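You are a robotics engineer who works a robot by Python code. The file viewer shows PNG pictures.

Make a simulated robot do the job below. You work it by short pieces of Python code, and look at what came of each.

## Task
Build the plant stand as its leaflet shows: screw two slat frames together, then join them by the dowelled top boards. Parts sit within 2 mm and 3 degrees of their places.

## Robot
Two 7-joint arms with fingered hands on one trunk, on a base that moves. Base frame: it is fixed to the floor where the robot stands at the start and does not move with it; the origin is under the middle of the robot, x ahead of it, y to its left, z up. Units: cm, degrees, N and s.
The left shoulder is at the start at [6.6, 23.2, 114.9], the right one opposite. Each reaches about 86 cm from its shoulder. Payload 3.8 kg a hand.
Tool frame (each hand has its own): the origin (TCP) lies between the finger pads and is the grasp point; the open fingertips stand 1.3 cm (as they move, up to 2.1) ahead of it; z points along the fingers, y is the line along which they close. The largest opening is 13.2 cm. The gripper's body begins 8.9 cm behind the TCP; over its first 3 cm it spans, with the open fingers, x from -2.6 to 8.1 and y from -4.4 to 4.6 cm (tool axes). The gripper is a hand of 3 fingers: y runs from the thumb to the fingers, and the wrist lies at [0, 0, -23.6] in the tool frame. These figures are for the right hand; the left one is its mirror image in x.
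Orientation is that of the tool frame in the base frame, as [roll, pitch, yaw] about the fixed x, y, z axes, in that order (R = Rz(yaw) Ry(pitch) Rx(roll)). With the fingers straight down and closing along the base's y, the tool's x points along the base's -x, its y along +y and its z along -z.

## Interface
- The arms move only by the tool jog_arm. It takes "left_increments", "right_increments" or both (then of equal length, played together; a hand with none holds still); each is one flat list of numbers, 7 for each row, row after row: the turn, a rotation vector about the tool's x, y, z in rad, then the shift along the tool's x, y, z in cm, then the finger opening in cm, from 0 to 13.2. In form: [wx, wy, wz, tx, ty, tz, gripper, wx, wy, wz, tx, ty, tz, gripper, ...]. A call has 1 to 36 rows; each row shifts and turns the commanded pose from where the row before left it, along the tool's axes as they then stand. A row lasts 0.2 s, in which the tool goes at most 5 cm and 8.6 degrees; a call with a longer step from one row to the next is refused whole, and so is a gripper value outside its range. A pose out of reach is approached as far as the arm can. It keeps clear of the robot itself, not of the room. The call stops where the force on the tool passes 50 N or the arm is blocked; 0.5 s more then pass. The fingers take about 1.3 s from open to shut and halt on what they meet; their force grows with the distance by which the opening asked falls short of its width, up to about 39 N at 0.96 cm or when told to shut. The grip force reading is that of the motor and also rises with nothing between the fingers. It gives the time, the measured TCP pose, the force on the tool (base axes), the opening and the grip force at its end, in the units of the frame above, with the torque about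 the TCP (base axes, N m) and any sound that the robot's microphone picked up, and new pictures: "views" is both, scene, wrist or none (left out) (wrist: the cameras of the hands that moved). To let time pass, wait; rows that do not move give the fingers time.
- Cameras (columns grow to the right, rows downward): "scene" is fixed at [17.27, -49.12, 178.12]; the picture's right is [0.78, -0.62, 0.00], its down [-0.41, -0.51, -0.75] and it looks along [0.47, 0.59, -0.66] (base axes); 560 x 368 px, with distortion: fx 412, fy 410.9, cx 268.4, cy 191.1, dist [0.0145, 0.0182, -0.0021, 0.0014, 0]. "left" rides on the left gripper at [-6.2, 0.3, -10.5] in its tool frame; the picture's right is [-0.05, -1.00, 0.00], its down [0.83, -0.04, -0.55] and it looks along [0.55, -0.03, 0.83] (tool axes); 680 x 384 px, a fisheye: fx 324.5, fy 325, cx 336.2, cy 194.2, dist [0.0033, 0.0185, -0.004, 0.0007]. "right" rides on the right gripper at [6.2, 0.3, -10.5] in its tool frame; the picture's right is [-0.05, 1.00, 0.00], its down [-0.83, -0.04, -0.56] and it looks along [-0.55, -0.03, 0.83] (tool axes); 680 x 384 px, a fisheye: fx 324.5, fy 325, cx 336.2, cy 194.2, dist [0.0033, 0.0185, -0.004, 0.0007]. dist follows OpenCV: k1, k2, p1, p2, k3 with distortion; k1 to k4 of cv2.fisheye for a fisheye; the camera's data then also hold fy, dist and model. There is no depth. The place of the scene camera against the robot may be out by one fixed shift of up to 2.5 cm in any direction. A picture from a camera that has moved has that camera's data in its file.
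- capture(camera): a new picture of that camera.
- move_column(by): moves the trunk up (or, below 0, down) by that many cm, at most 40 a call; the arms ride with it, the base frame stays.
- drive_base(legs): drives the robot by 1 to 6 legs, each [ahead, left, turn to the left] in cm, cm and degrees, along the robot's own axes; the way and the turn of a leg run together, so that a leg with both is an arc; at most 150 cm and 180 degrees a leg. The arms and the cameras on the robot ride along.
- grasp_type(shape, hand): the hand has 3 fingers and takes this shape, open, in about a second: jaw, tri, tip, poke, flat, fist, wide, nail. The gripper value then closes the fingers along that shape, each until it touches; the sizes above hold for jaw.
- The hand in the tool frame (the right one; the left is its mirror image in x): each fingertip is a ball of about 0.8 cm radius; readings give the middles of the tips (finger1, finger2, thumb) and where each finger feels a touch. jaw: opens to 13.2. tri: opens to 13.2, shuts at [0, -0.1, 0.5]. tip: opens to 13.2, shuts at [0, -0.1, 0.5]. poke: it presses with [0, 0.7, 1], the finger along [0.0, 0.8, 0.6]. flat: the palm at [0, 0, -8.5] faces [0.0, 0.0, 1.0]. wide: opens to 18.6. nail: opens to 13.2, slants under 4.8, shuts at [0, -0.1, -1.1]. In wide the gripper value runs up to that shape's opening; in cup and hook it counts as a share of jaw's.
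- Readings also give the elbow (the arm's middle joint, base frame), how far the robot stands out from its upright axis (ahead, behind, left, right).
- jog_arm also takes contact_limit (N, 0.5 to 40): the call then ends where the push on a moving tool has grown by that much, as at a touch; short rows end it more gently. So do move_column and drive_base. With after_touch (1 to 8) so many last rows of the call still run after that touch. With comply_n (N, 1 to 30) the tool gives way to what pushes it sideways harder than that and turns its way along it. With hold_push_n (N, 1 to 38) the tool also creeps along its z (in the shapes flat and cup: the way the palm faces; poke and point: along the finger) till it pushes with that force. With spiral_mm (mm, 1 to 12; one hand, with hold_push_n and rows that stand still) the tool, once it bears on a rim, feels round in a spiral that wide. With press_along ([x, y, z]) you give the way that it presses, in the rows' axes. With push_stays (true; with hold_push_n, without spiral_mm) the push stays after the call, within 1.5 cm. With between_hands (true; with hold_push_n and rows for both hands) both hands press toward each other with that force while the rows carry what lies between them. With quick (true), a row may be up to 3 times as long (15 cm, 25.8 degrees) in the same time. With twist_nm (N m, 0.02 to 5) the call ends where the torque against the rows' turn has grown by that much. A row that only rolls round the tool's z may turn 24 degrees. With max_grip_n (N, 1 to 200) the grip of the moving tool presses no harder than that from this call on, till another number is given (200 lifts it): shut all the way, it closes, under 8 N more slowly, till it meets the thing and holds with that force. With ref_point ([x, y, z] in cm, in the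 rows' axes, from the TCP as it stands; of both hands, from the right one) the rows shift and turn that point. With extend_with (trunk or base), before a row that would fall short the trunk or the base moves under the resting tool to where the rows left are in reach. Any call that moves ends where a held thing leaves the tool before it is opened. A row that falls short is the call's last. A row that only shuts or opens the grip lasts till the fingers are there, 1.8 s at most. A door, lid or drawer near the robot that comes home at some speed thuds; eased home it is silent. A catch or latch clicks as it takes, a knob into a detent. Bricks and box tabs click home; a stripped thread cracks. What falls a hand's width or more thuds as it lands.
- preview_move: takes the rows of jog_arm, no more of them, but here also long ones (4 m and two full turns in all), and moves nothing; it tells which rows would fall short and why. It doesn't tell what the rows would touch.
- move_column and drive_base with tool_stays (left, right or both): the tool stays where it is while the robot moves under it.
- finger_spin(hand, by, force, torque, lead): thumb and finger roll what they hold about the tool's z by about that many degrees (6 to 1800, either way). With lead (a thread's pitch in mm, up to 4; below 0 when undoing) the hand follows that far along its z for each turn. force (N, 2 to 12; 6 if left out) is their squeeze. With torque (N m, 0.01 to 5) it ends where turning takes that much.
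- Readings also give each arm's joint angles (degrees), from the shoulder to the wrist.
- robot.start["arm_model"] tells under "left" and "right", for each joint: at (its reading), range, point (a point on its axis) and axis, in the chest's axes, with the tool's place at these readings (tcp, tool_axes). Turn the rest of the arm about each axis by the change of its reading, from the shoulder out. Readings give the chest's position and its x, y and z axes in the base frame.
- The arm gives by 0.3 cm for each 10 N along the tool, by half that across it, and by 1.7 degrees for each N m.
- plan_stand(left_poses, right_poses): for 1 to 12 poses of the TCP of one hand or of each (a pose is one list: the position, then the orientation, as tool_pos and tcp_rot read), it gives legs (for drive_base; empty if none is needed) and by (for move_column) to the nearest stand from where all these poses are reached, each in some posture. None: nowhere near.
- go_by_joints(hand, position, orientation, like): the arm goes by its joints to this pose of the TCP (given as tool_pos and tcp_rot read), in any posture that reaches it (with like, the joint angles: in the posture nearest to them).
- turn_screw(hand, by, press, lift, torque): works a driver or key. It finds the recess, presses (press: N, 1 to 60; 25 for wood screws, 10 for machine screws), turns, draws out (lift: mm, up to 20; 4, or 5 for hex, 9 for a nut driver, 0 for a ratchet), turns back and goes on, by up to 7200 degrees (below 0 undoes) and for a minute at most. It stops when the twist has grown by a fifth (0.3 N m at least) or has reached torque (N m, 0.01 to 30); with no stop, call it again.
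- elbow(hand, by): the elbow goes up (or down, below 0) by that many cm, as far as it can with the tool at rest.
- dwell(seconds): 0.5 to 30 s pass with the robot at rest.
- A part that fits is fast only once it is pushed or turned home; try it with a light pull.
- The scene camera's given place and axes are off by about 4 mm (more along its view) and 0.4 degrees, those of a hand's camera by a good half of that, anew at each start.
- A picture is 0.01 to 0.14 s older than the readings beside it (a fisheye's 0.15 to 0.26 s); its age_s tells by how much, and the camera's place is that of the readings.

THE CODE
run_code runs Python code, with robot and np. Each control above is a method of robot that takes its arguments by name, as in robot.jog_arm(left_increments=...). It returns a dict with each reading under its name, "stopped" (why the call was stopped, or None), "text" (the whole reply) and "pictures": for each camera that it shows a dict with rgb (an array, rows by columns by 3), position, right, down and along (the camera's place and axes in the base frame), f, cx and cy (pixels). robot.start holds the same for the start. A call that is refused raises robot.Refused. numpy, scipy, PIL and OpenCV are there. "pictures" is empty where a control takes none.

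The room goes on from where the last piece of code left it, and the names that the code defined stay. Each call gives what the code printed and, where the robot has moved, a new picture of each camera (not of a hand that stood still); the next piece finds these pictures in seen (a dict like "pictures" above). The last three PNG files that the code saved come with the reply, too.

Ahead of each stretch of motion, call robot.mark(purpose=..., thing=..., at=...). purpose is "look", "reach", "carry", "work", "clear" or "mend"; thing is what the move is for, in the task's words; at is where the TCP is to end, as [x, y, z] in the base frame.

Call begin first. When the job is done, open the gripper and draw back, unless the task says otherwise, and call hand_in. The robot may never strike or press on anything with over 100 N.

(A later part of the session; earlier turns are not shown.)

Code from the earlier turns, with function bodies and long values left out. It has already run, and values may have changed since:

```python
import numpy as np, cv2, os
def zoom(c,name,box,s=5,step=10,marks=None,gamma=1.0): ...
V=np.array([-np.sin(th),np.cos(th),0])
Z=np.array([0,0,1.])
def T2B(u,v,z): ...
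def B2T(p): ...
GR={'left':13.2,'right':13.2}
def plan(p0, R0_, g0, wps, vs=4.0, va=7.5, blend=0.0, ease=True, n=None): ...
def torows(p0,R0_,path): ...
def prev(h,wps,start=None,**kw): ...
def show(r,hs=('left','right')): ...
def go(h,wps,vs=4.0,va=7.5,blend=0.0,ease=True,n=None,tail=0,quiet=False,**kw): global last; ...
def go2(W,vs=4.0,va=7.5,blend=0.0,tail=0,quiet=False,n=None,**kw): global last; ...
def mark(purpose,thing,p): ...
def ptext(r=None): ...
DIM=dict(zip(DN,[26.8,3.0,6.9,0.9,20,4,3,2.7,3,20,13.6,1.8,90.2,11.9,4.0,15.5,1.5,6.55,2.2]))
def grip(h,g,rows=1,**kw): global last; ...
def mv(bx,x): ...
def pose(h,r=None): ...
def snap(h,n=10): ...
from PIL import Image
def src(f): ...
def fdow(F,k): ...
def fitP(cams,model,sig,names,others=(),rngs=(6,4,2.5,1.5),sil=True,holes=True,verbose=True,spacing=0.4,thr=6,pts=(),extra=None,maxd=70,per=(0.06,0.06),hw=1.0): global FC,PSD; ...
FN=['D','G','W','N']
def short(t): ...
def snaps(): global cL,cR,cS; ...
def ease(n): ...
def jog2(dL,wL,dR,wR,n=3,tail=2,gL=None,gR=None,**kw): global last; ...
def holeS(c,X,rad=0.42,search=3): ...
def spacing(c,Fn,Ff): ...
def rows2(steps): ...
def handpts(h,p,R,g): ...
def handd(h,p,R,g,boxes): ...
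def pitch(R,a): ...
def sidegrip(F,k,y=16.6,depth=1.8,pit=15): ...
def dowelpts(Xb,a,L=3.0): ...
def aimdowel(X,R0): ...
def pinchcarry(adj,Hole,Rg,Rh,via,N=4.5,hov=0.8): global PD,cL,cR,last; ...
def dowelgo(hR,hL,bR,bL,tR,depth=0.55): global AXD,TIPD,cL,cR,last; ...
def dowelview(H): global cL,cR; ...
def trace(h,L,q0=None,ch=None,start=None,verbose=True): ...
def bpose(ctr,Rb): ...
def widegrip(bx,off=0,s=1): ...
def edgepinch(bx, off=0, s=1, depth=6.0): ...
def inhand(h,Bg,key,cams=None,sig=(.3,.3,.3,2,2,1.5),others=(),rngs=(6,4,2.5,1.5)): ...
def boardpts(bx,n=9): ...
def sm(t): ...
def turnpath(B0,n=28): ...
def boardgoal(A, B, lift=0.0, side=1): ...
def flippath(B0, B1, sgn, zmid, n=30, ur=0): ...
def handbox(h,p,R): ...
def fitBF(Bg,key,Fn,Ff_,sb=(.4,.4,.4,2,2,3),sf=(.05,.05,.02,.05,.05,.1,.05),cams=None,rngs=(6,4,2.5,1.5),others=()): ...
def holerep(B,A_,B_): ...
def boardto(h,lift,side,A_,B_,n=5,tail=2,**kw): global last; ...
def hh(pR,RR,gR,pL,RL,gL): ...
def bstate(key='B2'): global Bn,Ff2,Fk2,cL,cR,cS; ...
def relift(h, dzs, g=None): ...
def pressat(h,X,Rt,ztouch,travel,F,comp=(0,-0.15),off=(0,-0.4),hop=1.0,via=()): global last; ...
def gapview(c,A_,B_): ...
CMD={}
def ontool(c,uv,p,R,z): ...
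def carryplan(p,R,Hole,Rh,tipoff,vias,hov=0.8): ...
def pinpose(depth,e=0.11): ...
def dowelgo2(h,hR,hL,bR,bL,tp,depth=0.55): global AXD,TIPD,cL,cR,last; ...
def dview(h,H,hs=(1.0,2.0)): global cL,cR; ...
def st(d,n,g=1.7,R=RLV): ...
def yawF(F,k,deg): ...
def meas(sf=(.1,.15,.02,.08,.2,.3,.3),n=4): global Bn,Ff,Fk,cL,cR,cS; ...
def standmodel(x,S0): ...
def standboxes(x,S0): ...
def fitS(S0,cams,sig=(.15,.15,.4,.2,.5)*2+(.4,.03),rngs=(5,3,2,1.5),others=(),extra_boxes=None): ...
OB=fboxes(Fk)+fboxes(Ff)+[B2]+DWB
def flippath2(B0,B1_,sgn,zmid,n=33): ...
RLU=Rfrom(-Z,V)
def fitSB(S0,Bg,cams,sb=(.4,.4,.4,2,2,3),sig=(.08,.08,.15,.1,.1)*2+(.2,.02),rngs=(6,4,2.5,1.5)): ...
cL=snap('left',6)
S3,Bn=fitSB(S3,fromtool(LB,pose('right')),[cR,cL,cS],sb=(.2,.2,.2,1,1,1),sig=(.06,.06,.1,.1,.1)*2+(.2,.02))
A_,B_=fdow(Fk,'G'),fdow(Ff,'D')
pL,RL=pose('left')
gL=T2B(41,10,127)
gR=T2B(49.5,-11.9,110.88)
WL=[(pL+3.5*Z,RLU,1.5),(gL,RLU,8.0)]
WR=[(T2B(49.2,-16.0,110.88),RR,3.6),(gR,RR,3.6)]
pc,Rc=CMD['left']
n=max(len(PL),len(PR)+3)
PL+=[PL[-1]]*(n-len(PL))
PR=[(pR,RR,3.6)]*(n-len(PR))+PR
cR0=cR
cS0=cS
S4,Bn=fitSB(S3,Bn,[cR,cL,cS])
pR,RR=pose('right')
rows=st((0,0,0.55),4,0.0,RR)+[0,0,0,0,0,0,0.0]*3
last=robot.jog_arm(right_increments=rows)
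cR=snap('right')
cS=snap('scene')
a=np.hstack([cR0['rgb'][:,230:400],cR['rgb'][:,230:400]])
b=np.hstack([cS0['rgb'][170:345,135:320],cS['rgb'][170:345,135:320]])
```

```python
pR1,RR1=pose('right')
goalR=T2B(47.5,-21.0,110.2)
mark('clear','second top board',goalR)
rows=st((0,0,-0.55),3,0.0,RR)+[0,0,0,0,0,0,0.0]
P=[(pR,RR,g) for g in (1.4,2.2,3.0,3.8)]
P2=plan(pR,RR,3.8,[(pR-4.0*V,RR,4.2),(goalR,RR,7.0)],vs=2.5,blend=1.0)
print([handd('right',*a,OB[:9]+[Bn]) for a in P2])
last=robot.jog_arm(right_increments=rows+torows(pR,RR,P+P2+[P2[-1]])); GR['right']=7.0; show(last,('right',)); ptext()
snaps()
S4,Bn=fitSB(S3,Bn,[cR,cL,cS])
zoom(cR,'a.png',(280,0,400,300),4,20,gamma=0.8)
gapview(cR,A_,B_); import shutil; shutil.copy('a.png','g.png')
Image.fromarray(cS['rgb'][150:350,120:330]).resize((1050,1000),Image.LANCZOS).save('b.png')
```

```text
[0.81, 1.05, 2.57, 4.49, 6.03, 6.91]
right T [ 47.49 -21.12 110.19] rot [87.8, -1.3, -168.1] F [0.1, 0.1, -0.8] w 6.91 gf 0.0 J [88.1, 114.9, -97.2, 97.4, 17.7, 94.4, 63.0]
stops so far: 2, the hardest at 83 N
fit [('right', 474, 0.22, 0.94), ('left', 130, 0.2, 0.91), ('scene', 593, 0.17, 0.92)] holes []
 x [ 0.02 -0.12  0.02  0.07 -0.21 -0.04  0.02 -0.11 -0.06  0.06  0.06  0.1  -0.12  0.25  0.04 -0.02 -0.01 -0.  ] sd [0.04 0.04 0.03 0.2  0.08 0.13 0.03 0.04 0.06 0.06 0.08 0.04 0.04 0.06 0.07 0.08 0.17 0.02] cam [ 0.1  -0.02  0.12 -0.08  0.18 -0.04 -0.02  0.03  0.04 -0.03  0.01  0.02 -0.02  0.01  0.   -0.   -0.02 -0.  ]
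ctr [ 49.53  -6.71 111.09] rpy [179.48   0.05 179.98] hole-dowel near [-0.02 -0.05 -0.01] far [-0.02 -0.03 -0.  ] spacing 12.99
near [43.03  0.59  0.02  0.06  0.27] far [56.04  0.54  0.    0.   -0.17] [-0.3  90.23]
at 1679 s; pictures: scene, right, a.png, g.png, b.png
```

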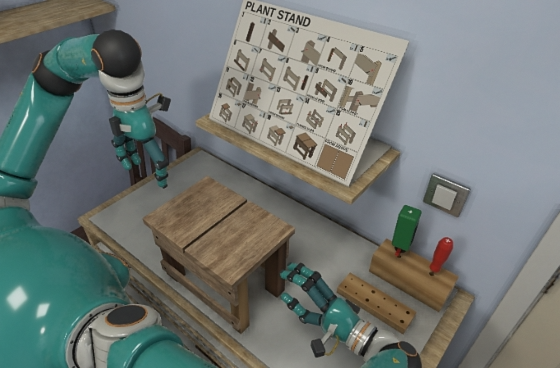

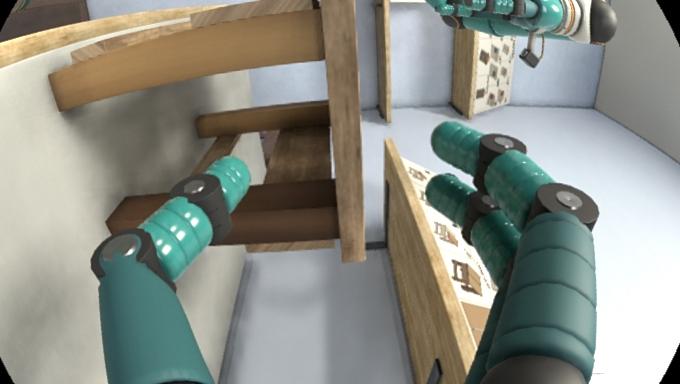

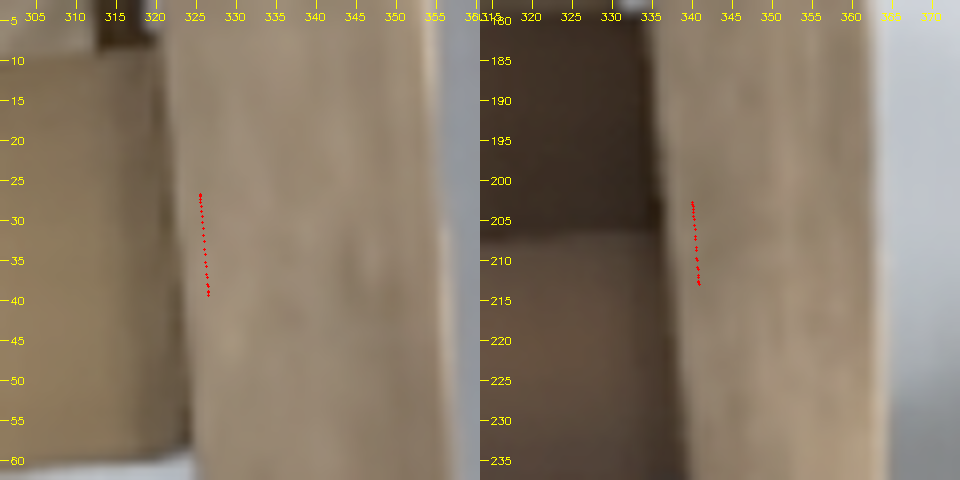

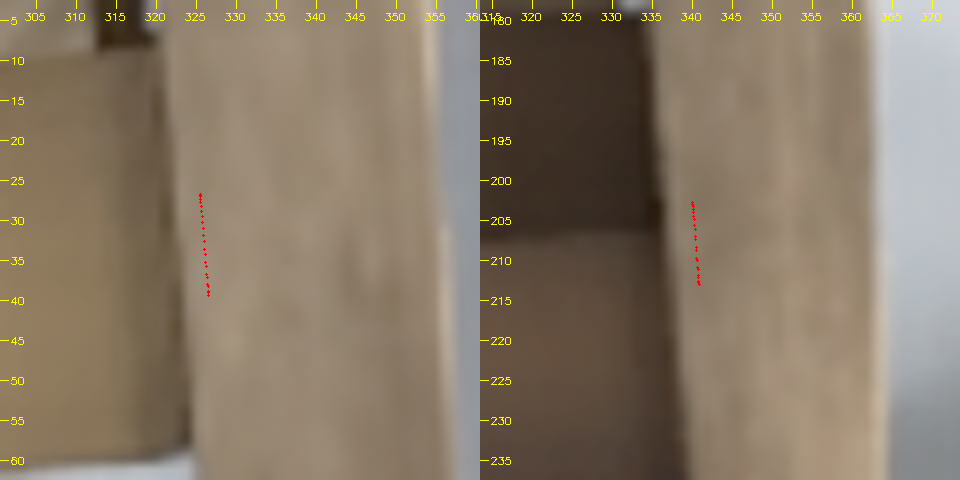

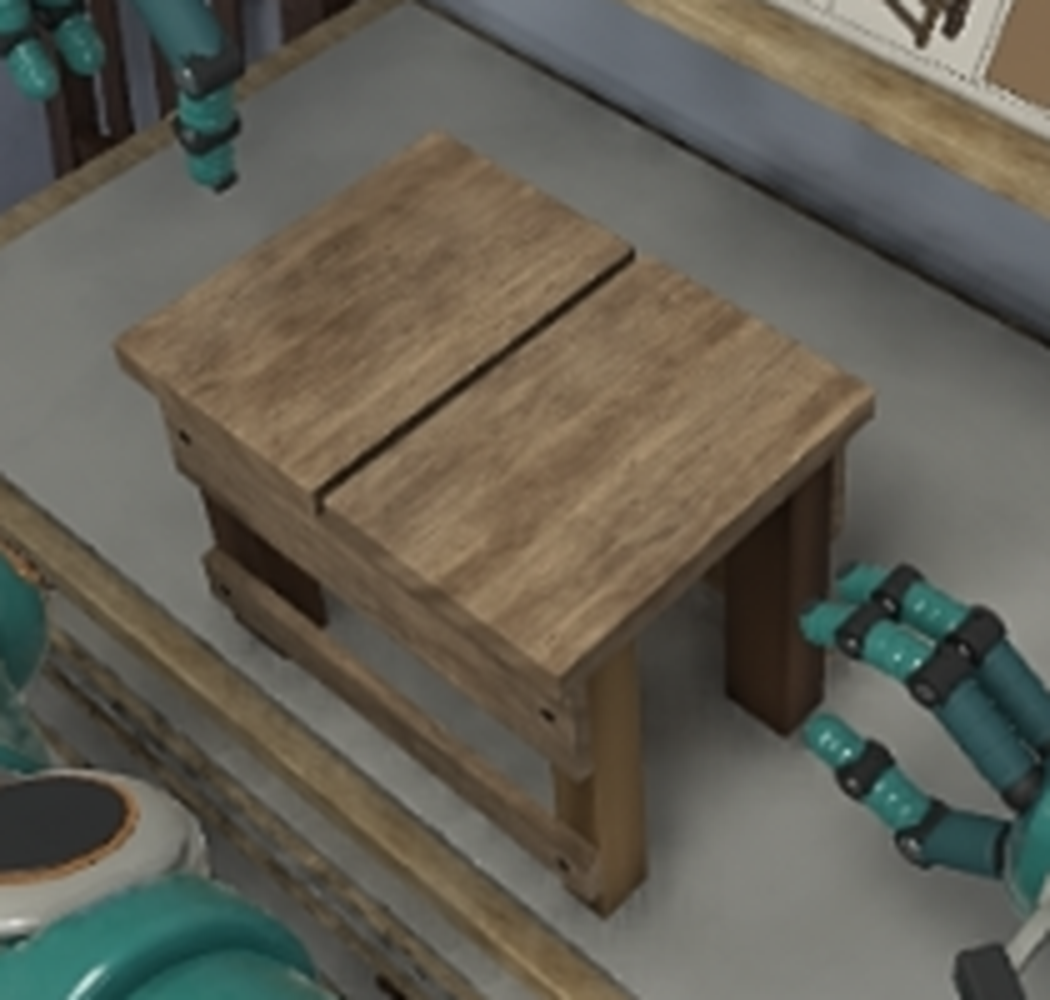

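```python
Fn,Fr,B2m=standmodel(0,S4)
x=fitP([cR,cL,cS],lambda x:[mv(Bn,x[:6]),mv(B2m,x[6:12])]+standboxes(x[12:],S4)[1:],[.3,.3,.3,2,2,2]*2+list((.08,.08,.15,.1,.1)*2+(.2,.02)),['B1*','B2*']+FN*2,rngs=(4,2.5,1.5),per=(0.08,0.08))
B1f=mv(Bn,x[:6]); B2f=mv(B2m,x[6:12]); Fn,Fr,_=standmodel(0,S4+x[12:])
holerep(B1f,fdow(Fn,'G'),fdow(Fr,'D')); holerep(B2f,fdow(Fn,'D'),fdow(Fr,'G'))
print('centre distance',B2T(B2f[0]-B1f[0]),'gap',B2T(B2f[0]-B1f[0])[1]-DIM['wB'])
Image.fromarray(cR['rgb'][60:200,180:380]).resize((1200,840),Image.LANCZOS).save('a.png')
Image.fromarray(cS['rgb'][0:195,205:415]).resize((1260,1170),Image.LANCZOS).save('b.png')
Image.fromarray(np.hstack([robot.start['pictures']['scene']['rgb'],cS['rgb']])).resize((1680,552),Image.LANCZOS).save('g.png')
```

```text
fit [('right', 474, 0.22, 0.94), ('left', 130, 0.22, 0.94), ('scene', 593, 0.16, 0.92)] holes []
 x [ 0.02 -0.03  0.01  0.1   0.01  0.01  0.03 -0.03  0.05  0.38  0.2  -0.09  0.02 -0.03 -0.01  0.02  0.05  0.02 -0.03  0.04  0.    0.01  0.   -0.01] sd [0.04 0.04 0.03 0.22 0.08 0.13 0.04 0.05 0.04 0.42 0.24 0.16 0.03 0.04 0.06 0.06 0.09 0.04 0.04 0.07 0.07 0.09 0.2  0.02] cam [ 0.11  0.02  0.1  -0.06  0.16 -0.04  0.01  0.03  0.04 -0.03  0.02  0.   -0.01  0.   -0.01 -0.   -0.01  0.  ]
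ctr [ 49.54  -6.73 111.11] rpy [179.38   0.05 179.99] hole-dowel near [-0.02 -0.02  0.  ] far [-0.03 -0.03  0.01] spacing 12.99
ctr [ 49.56   7.61 111.13] rpy [-179.92    0.2    -0.18] hole-dowel near [0.01 0.03 0.11] far [ 0.02 -0.01  0.06] spacing 12.97
centre distance [ 0.02 14.34  0.02] gap 0.7489941675194576
at 1679 s; pictures: a.png, b.png, g.png
```

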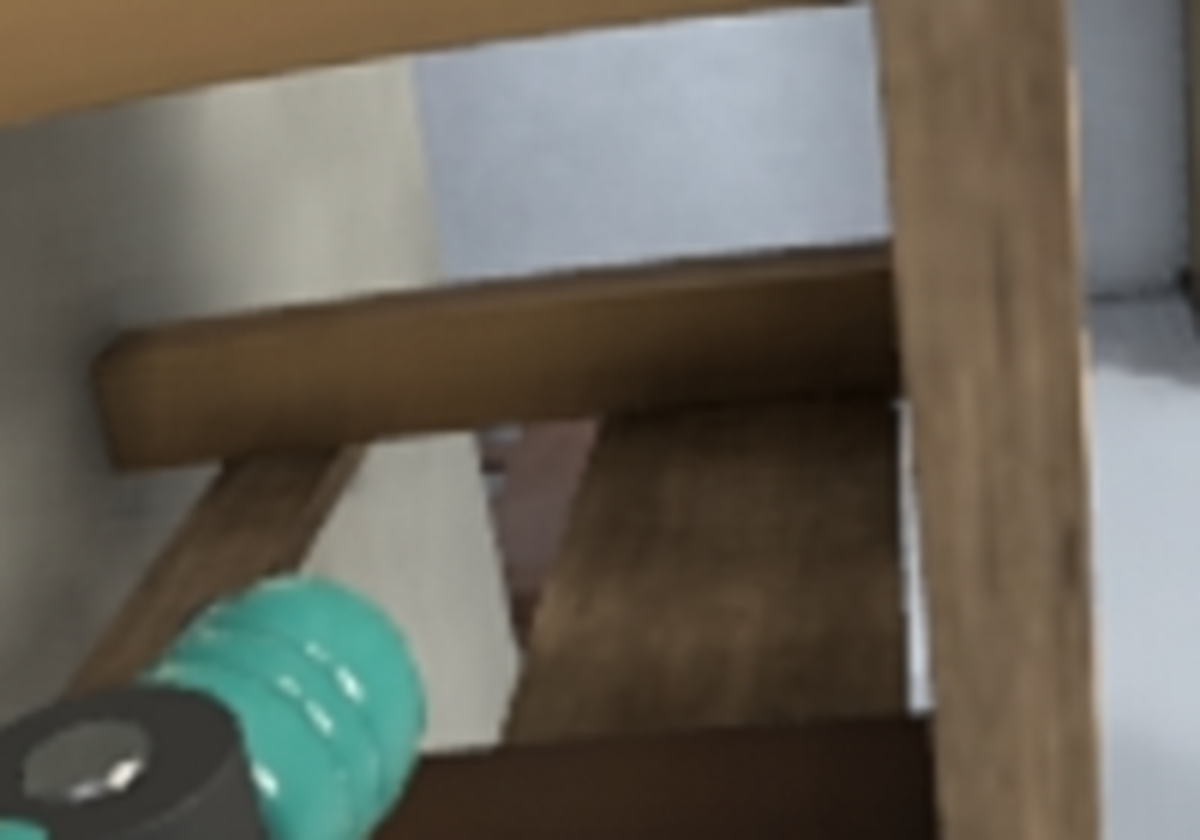

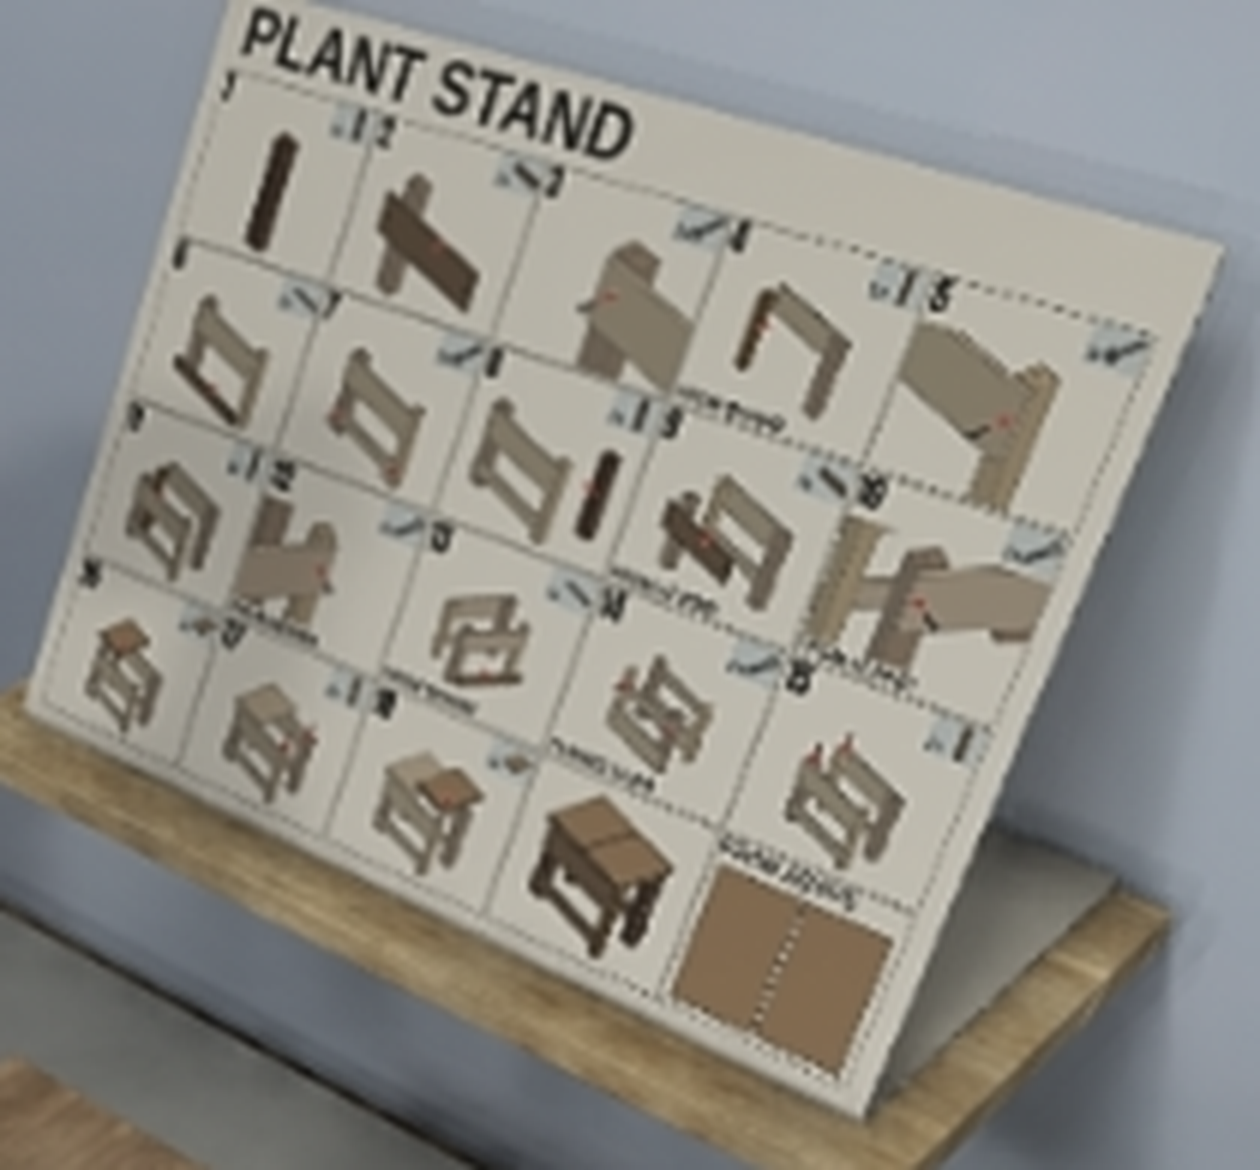

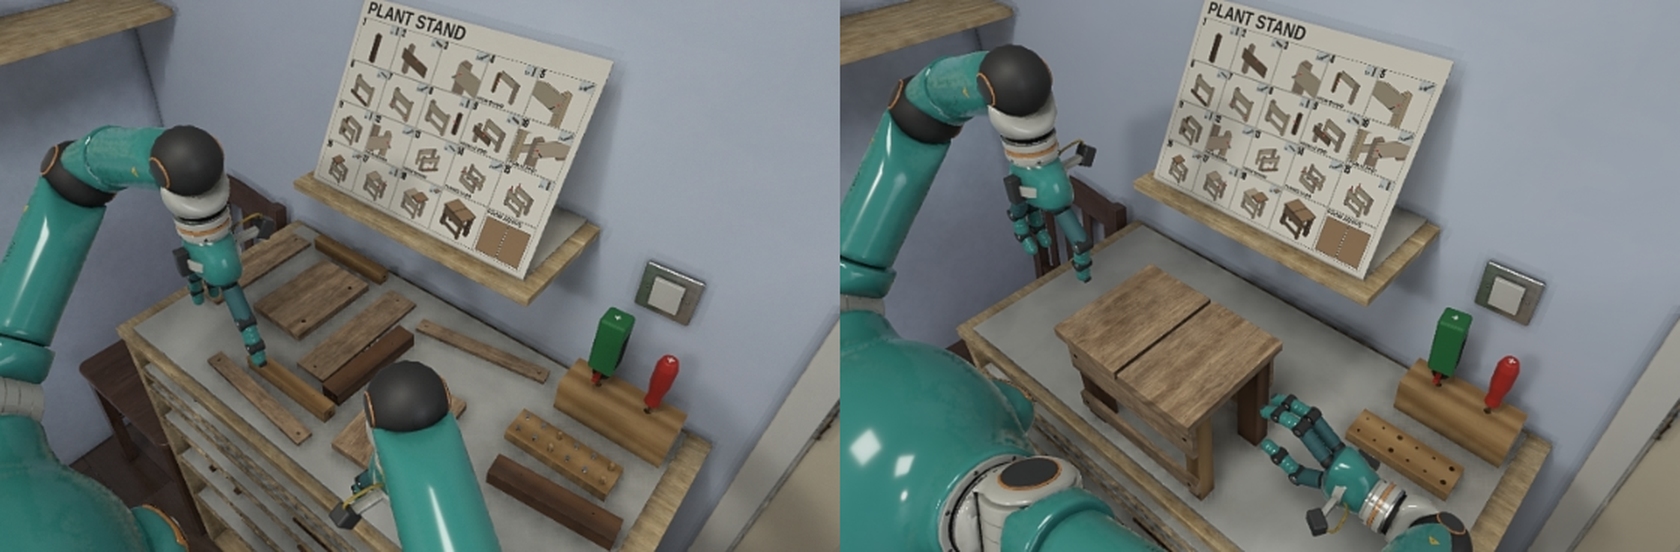

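```python
pR,RR=pose('right')
goalR=T2B(42,-26,120)
t=short(prev('right',[(goalR,RR,9.0)])); print(t)
if t=='ok':
    mark('clear','plant stand',goalR)
    go('right',[(goalR,RR,9.0)],vs=3.0,tail=1); ptext()
print(handd('right',*pose('right'),9.0,OB[:9]+[Bn]),handd('left',*pose('left'),8.0,OB[:9]+[Bn]))
```

```text
ok
right T [ 42.13 -26.01 120.07] rot [87.8, -1.3, -168.1] F [-0.2, 0.3, 0.0] w 8.83 gf 0.0 J [94.2, 127.3, -91.9, 94.4, 19.1, 105.4, 79.0]
  err [0.03 0.06 0.07] 0.06 t 1680.9
stops so far: 2, the hardest at 83 N
11.28 13.63
at 1681 s; pictures: scene, right
```

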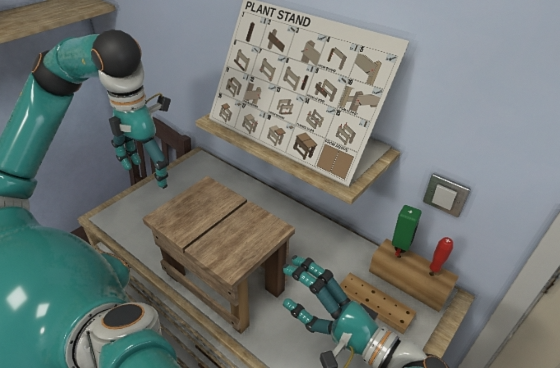

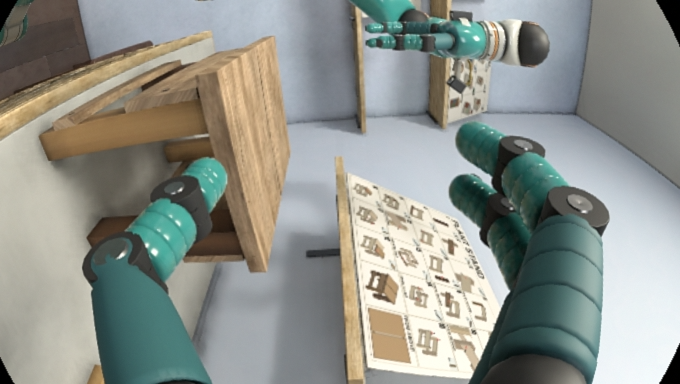

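Request:
hand_in()

```text
Handed in.
```

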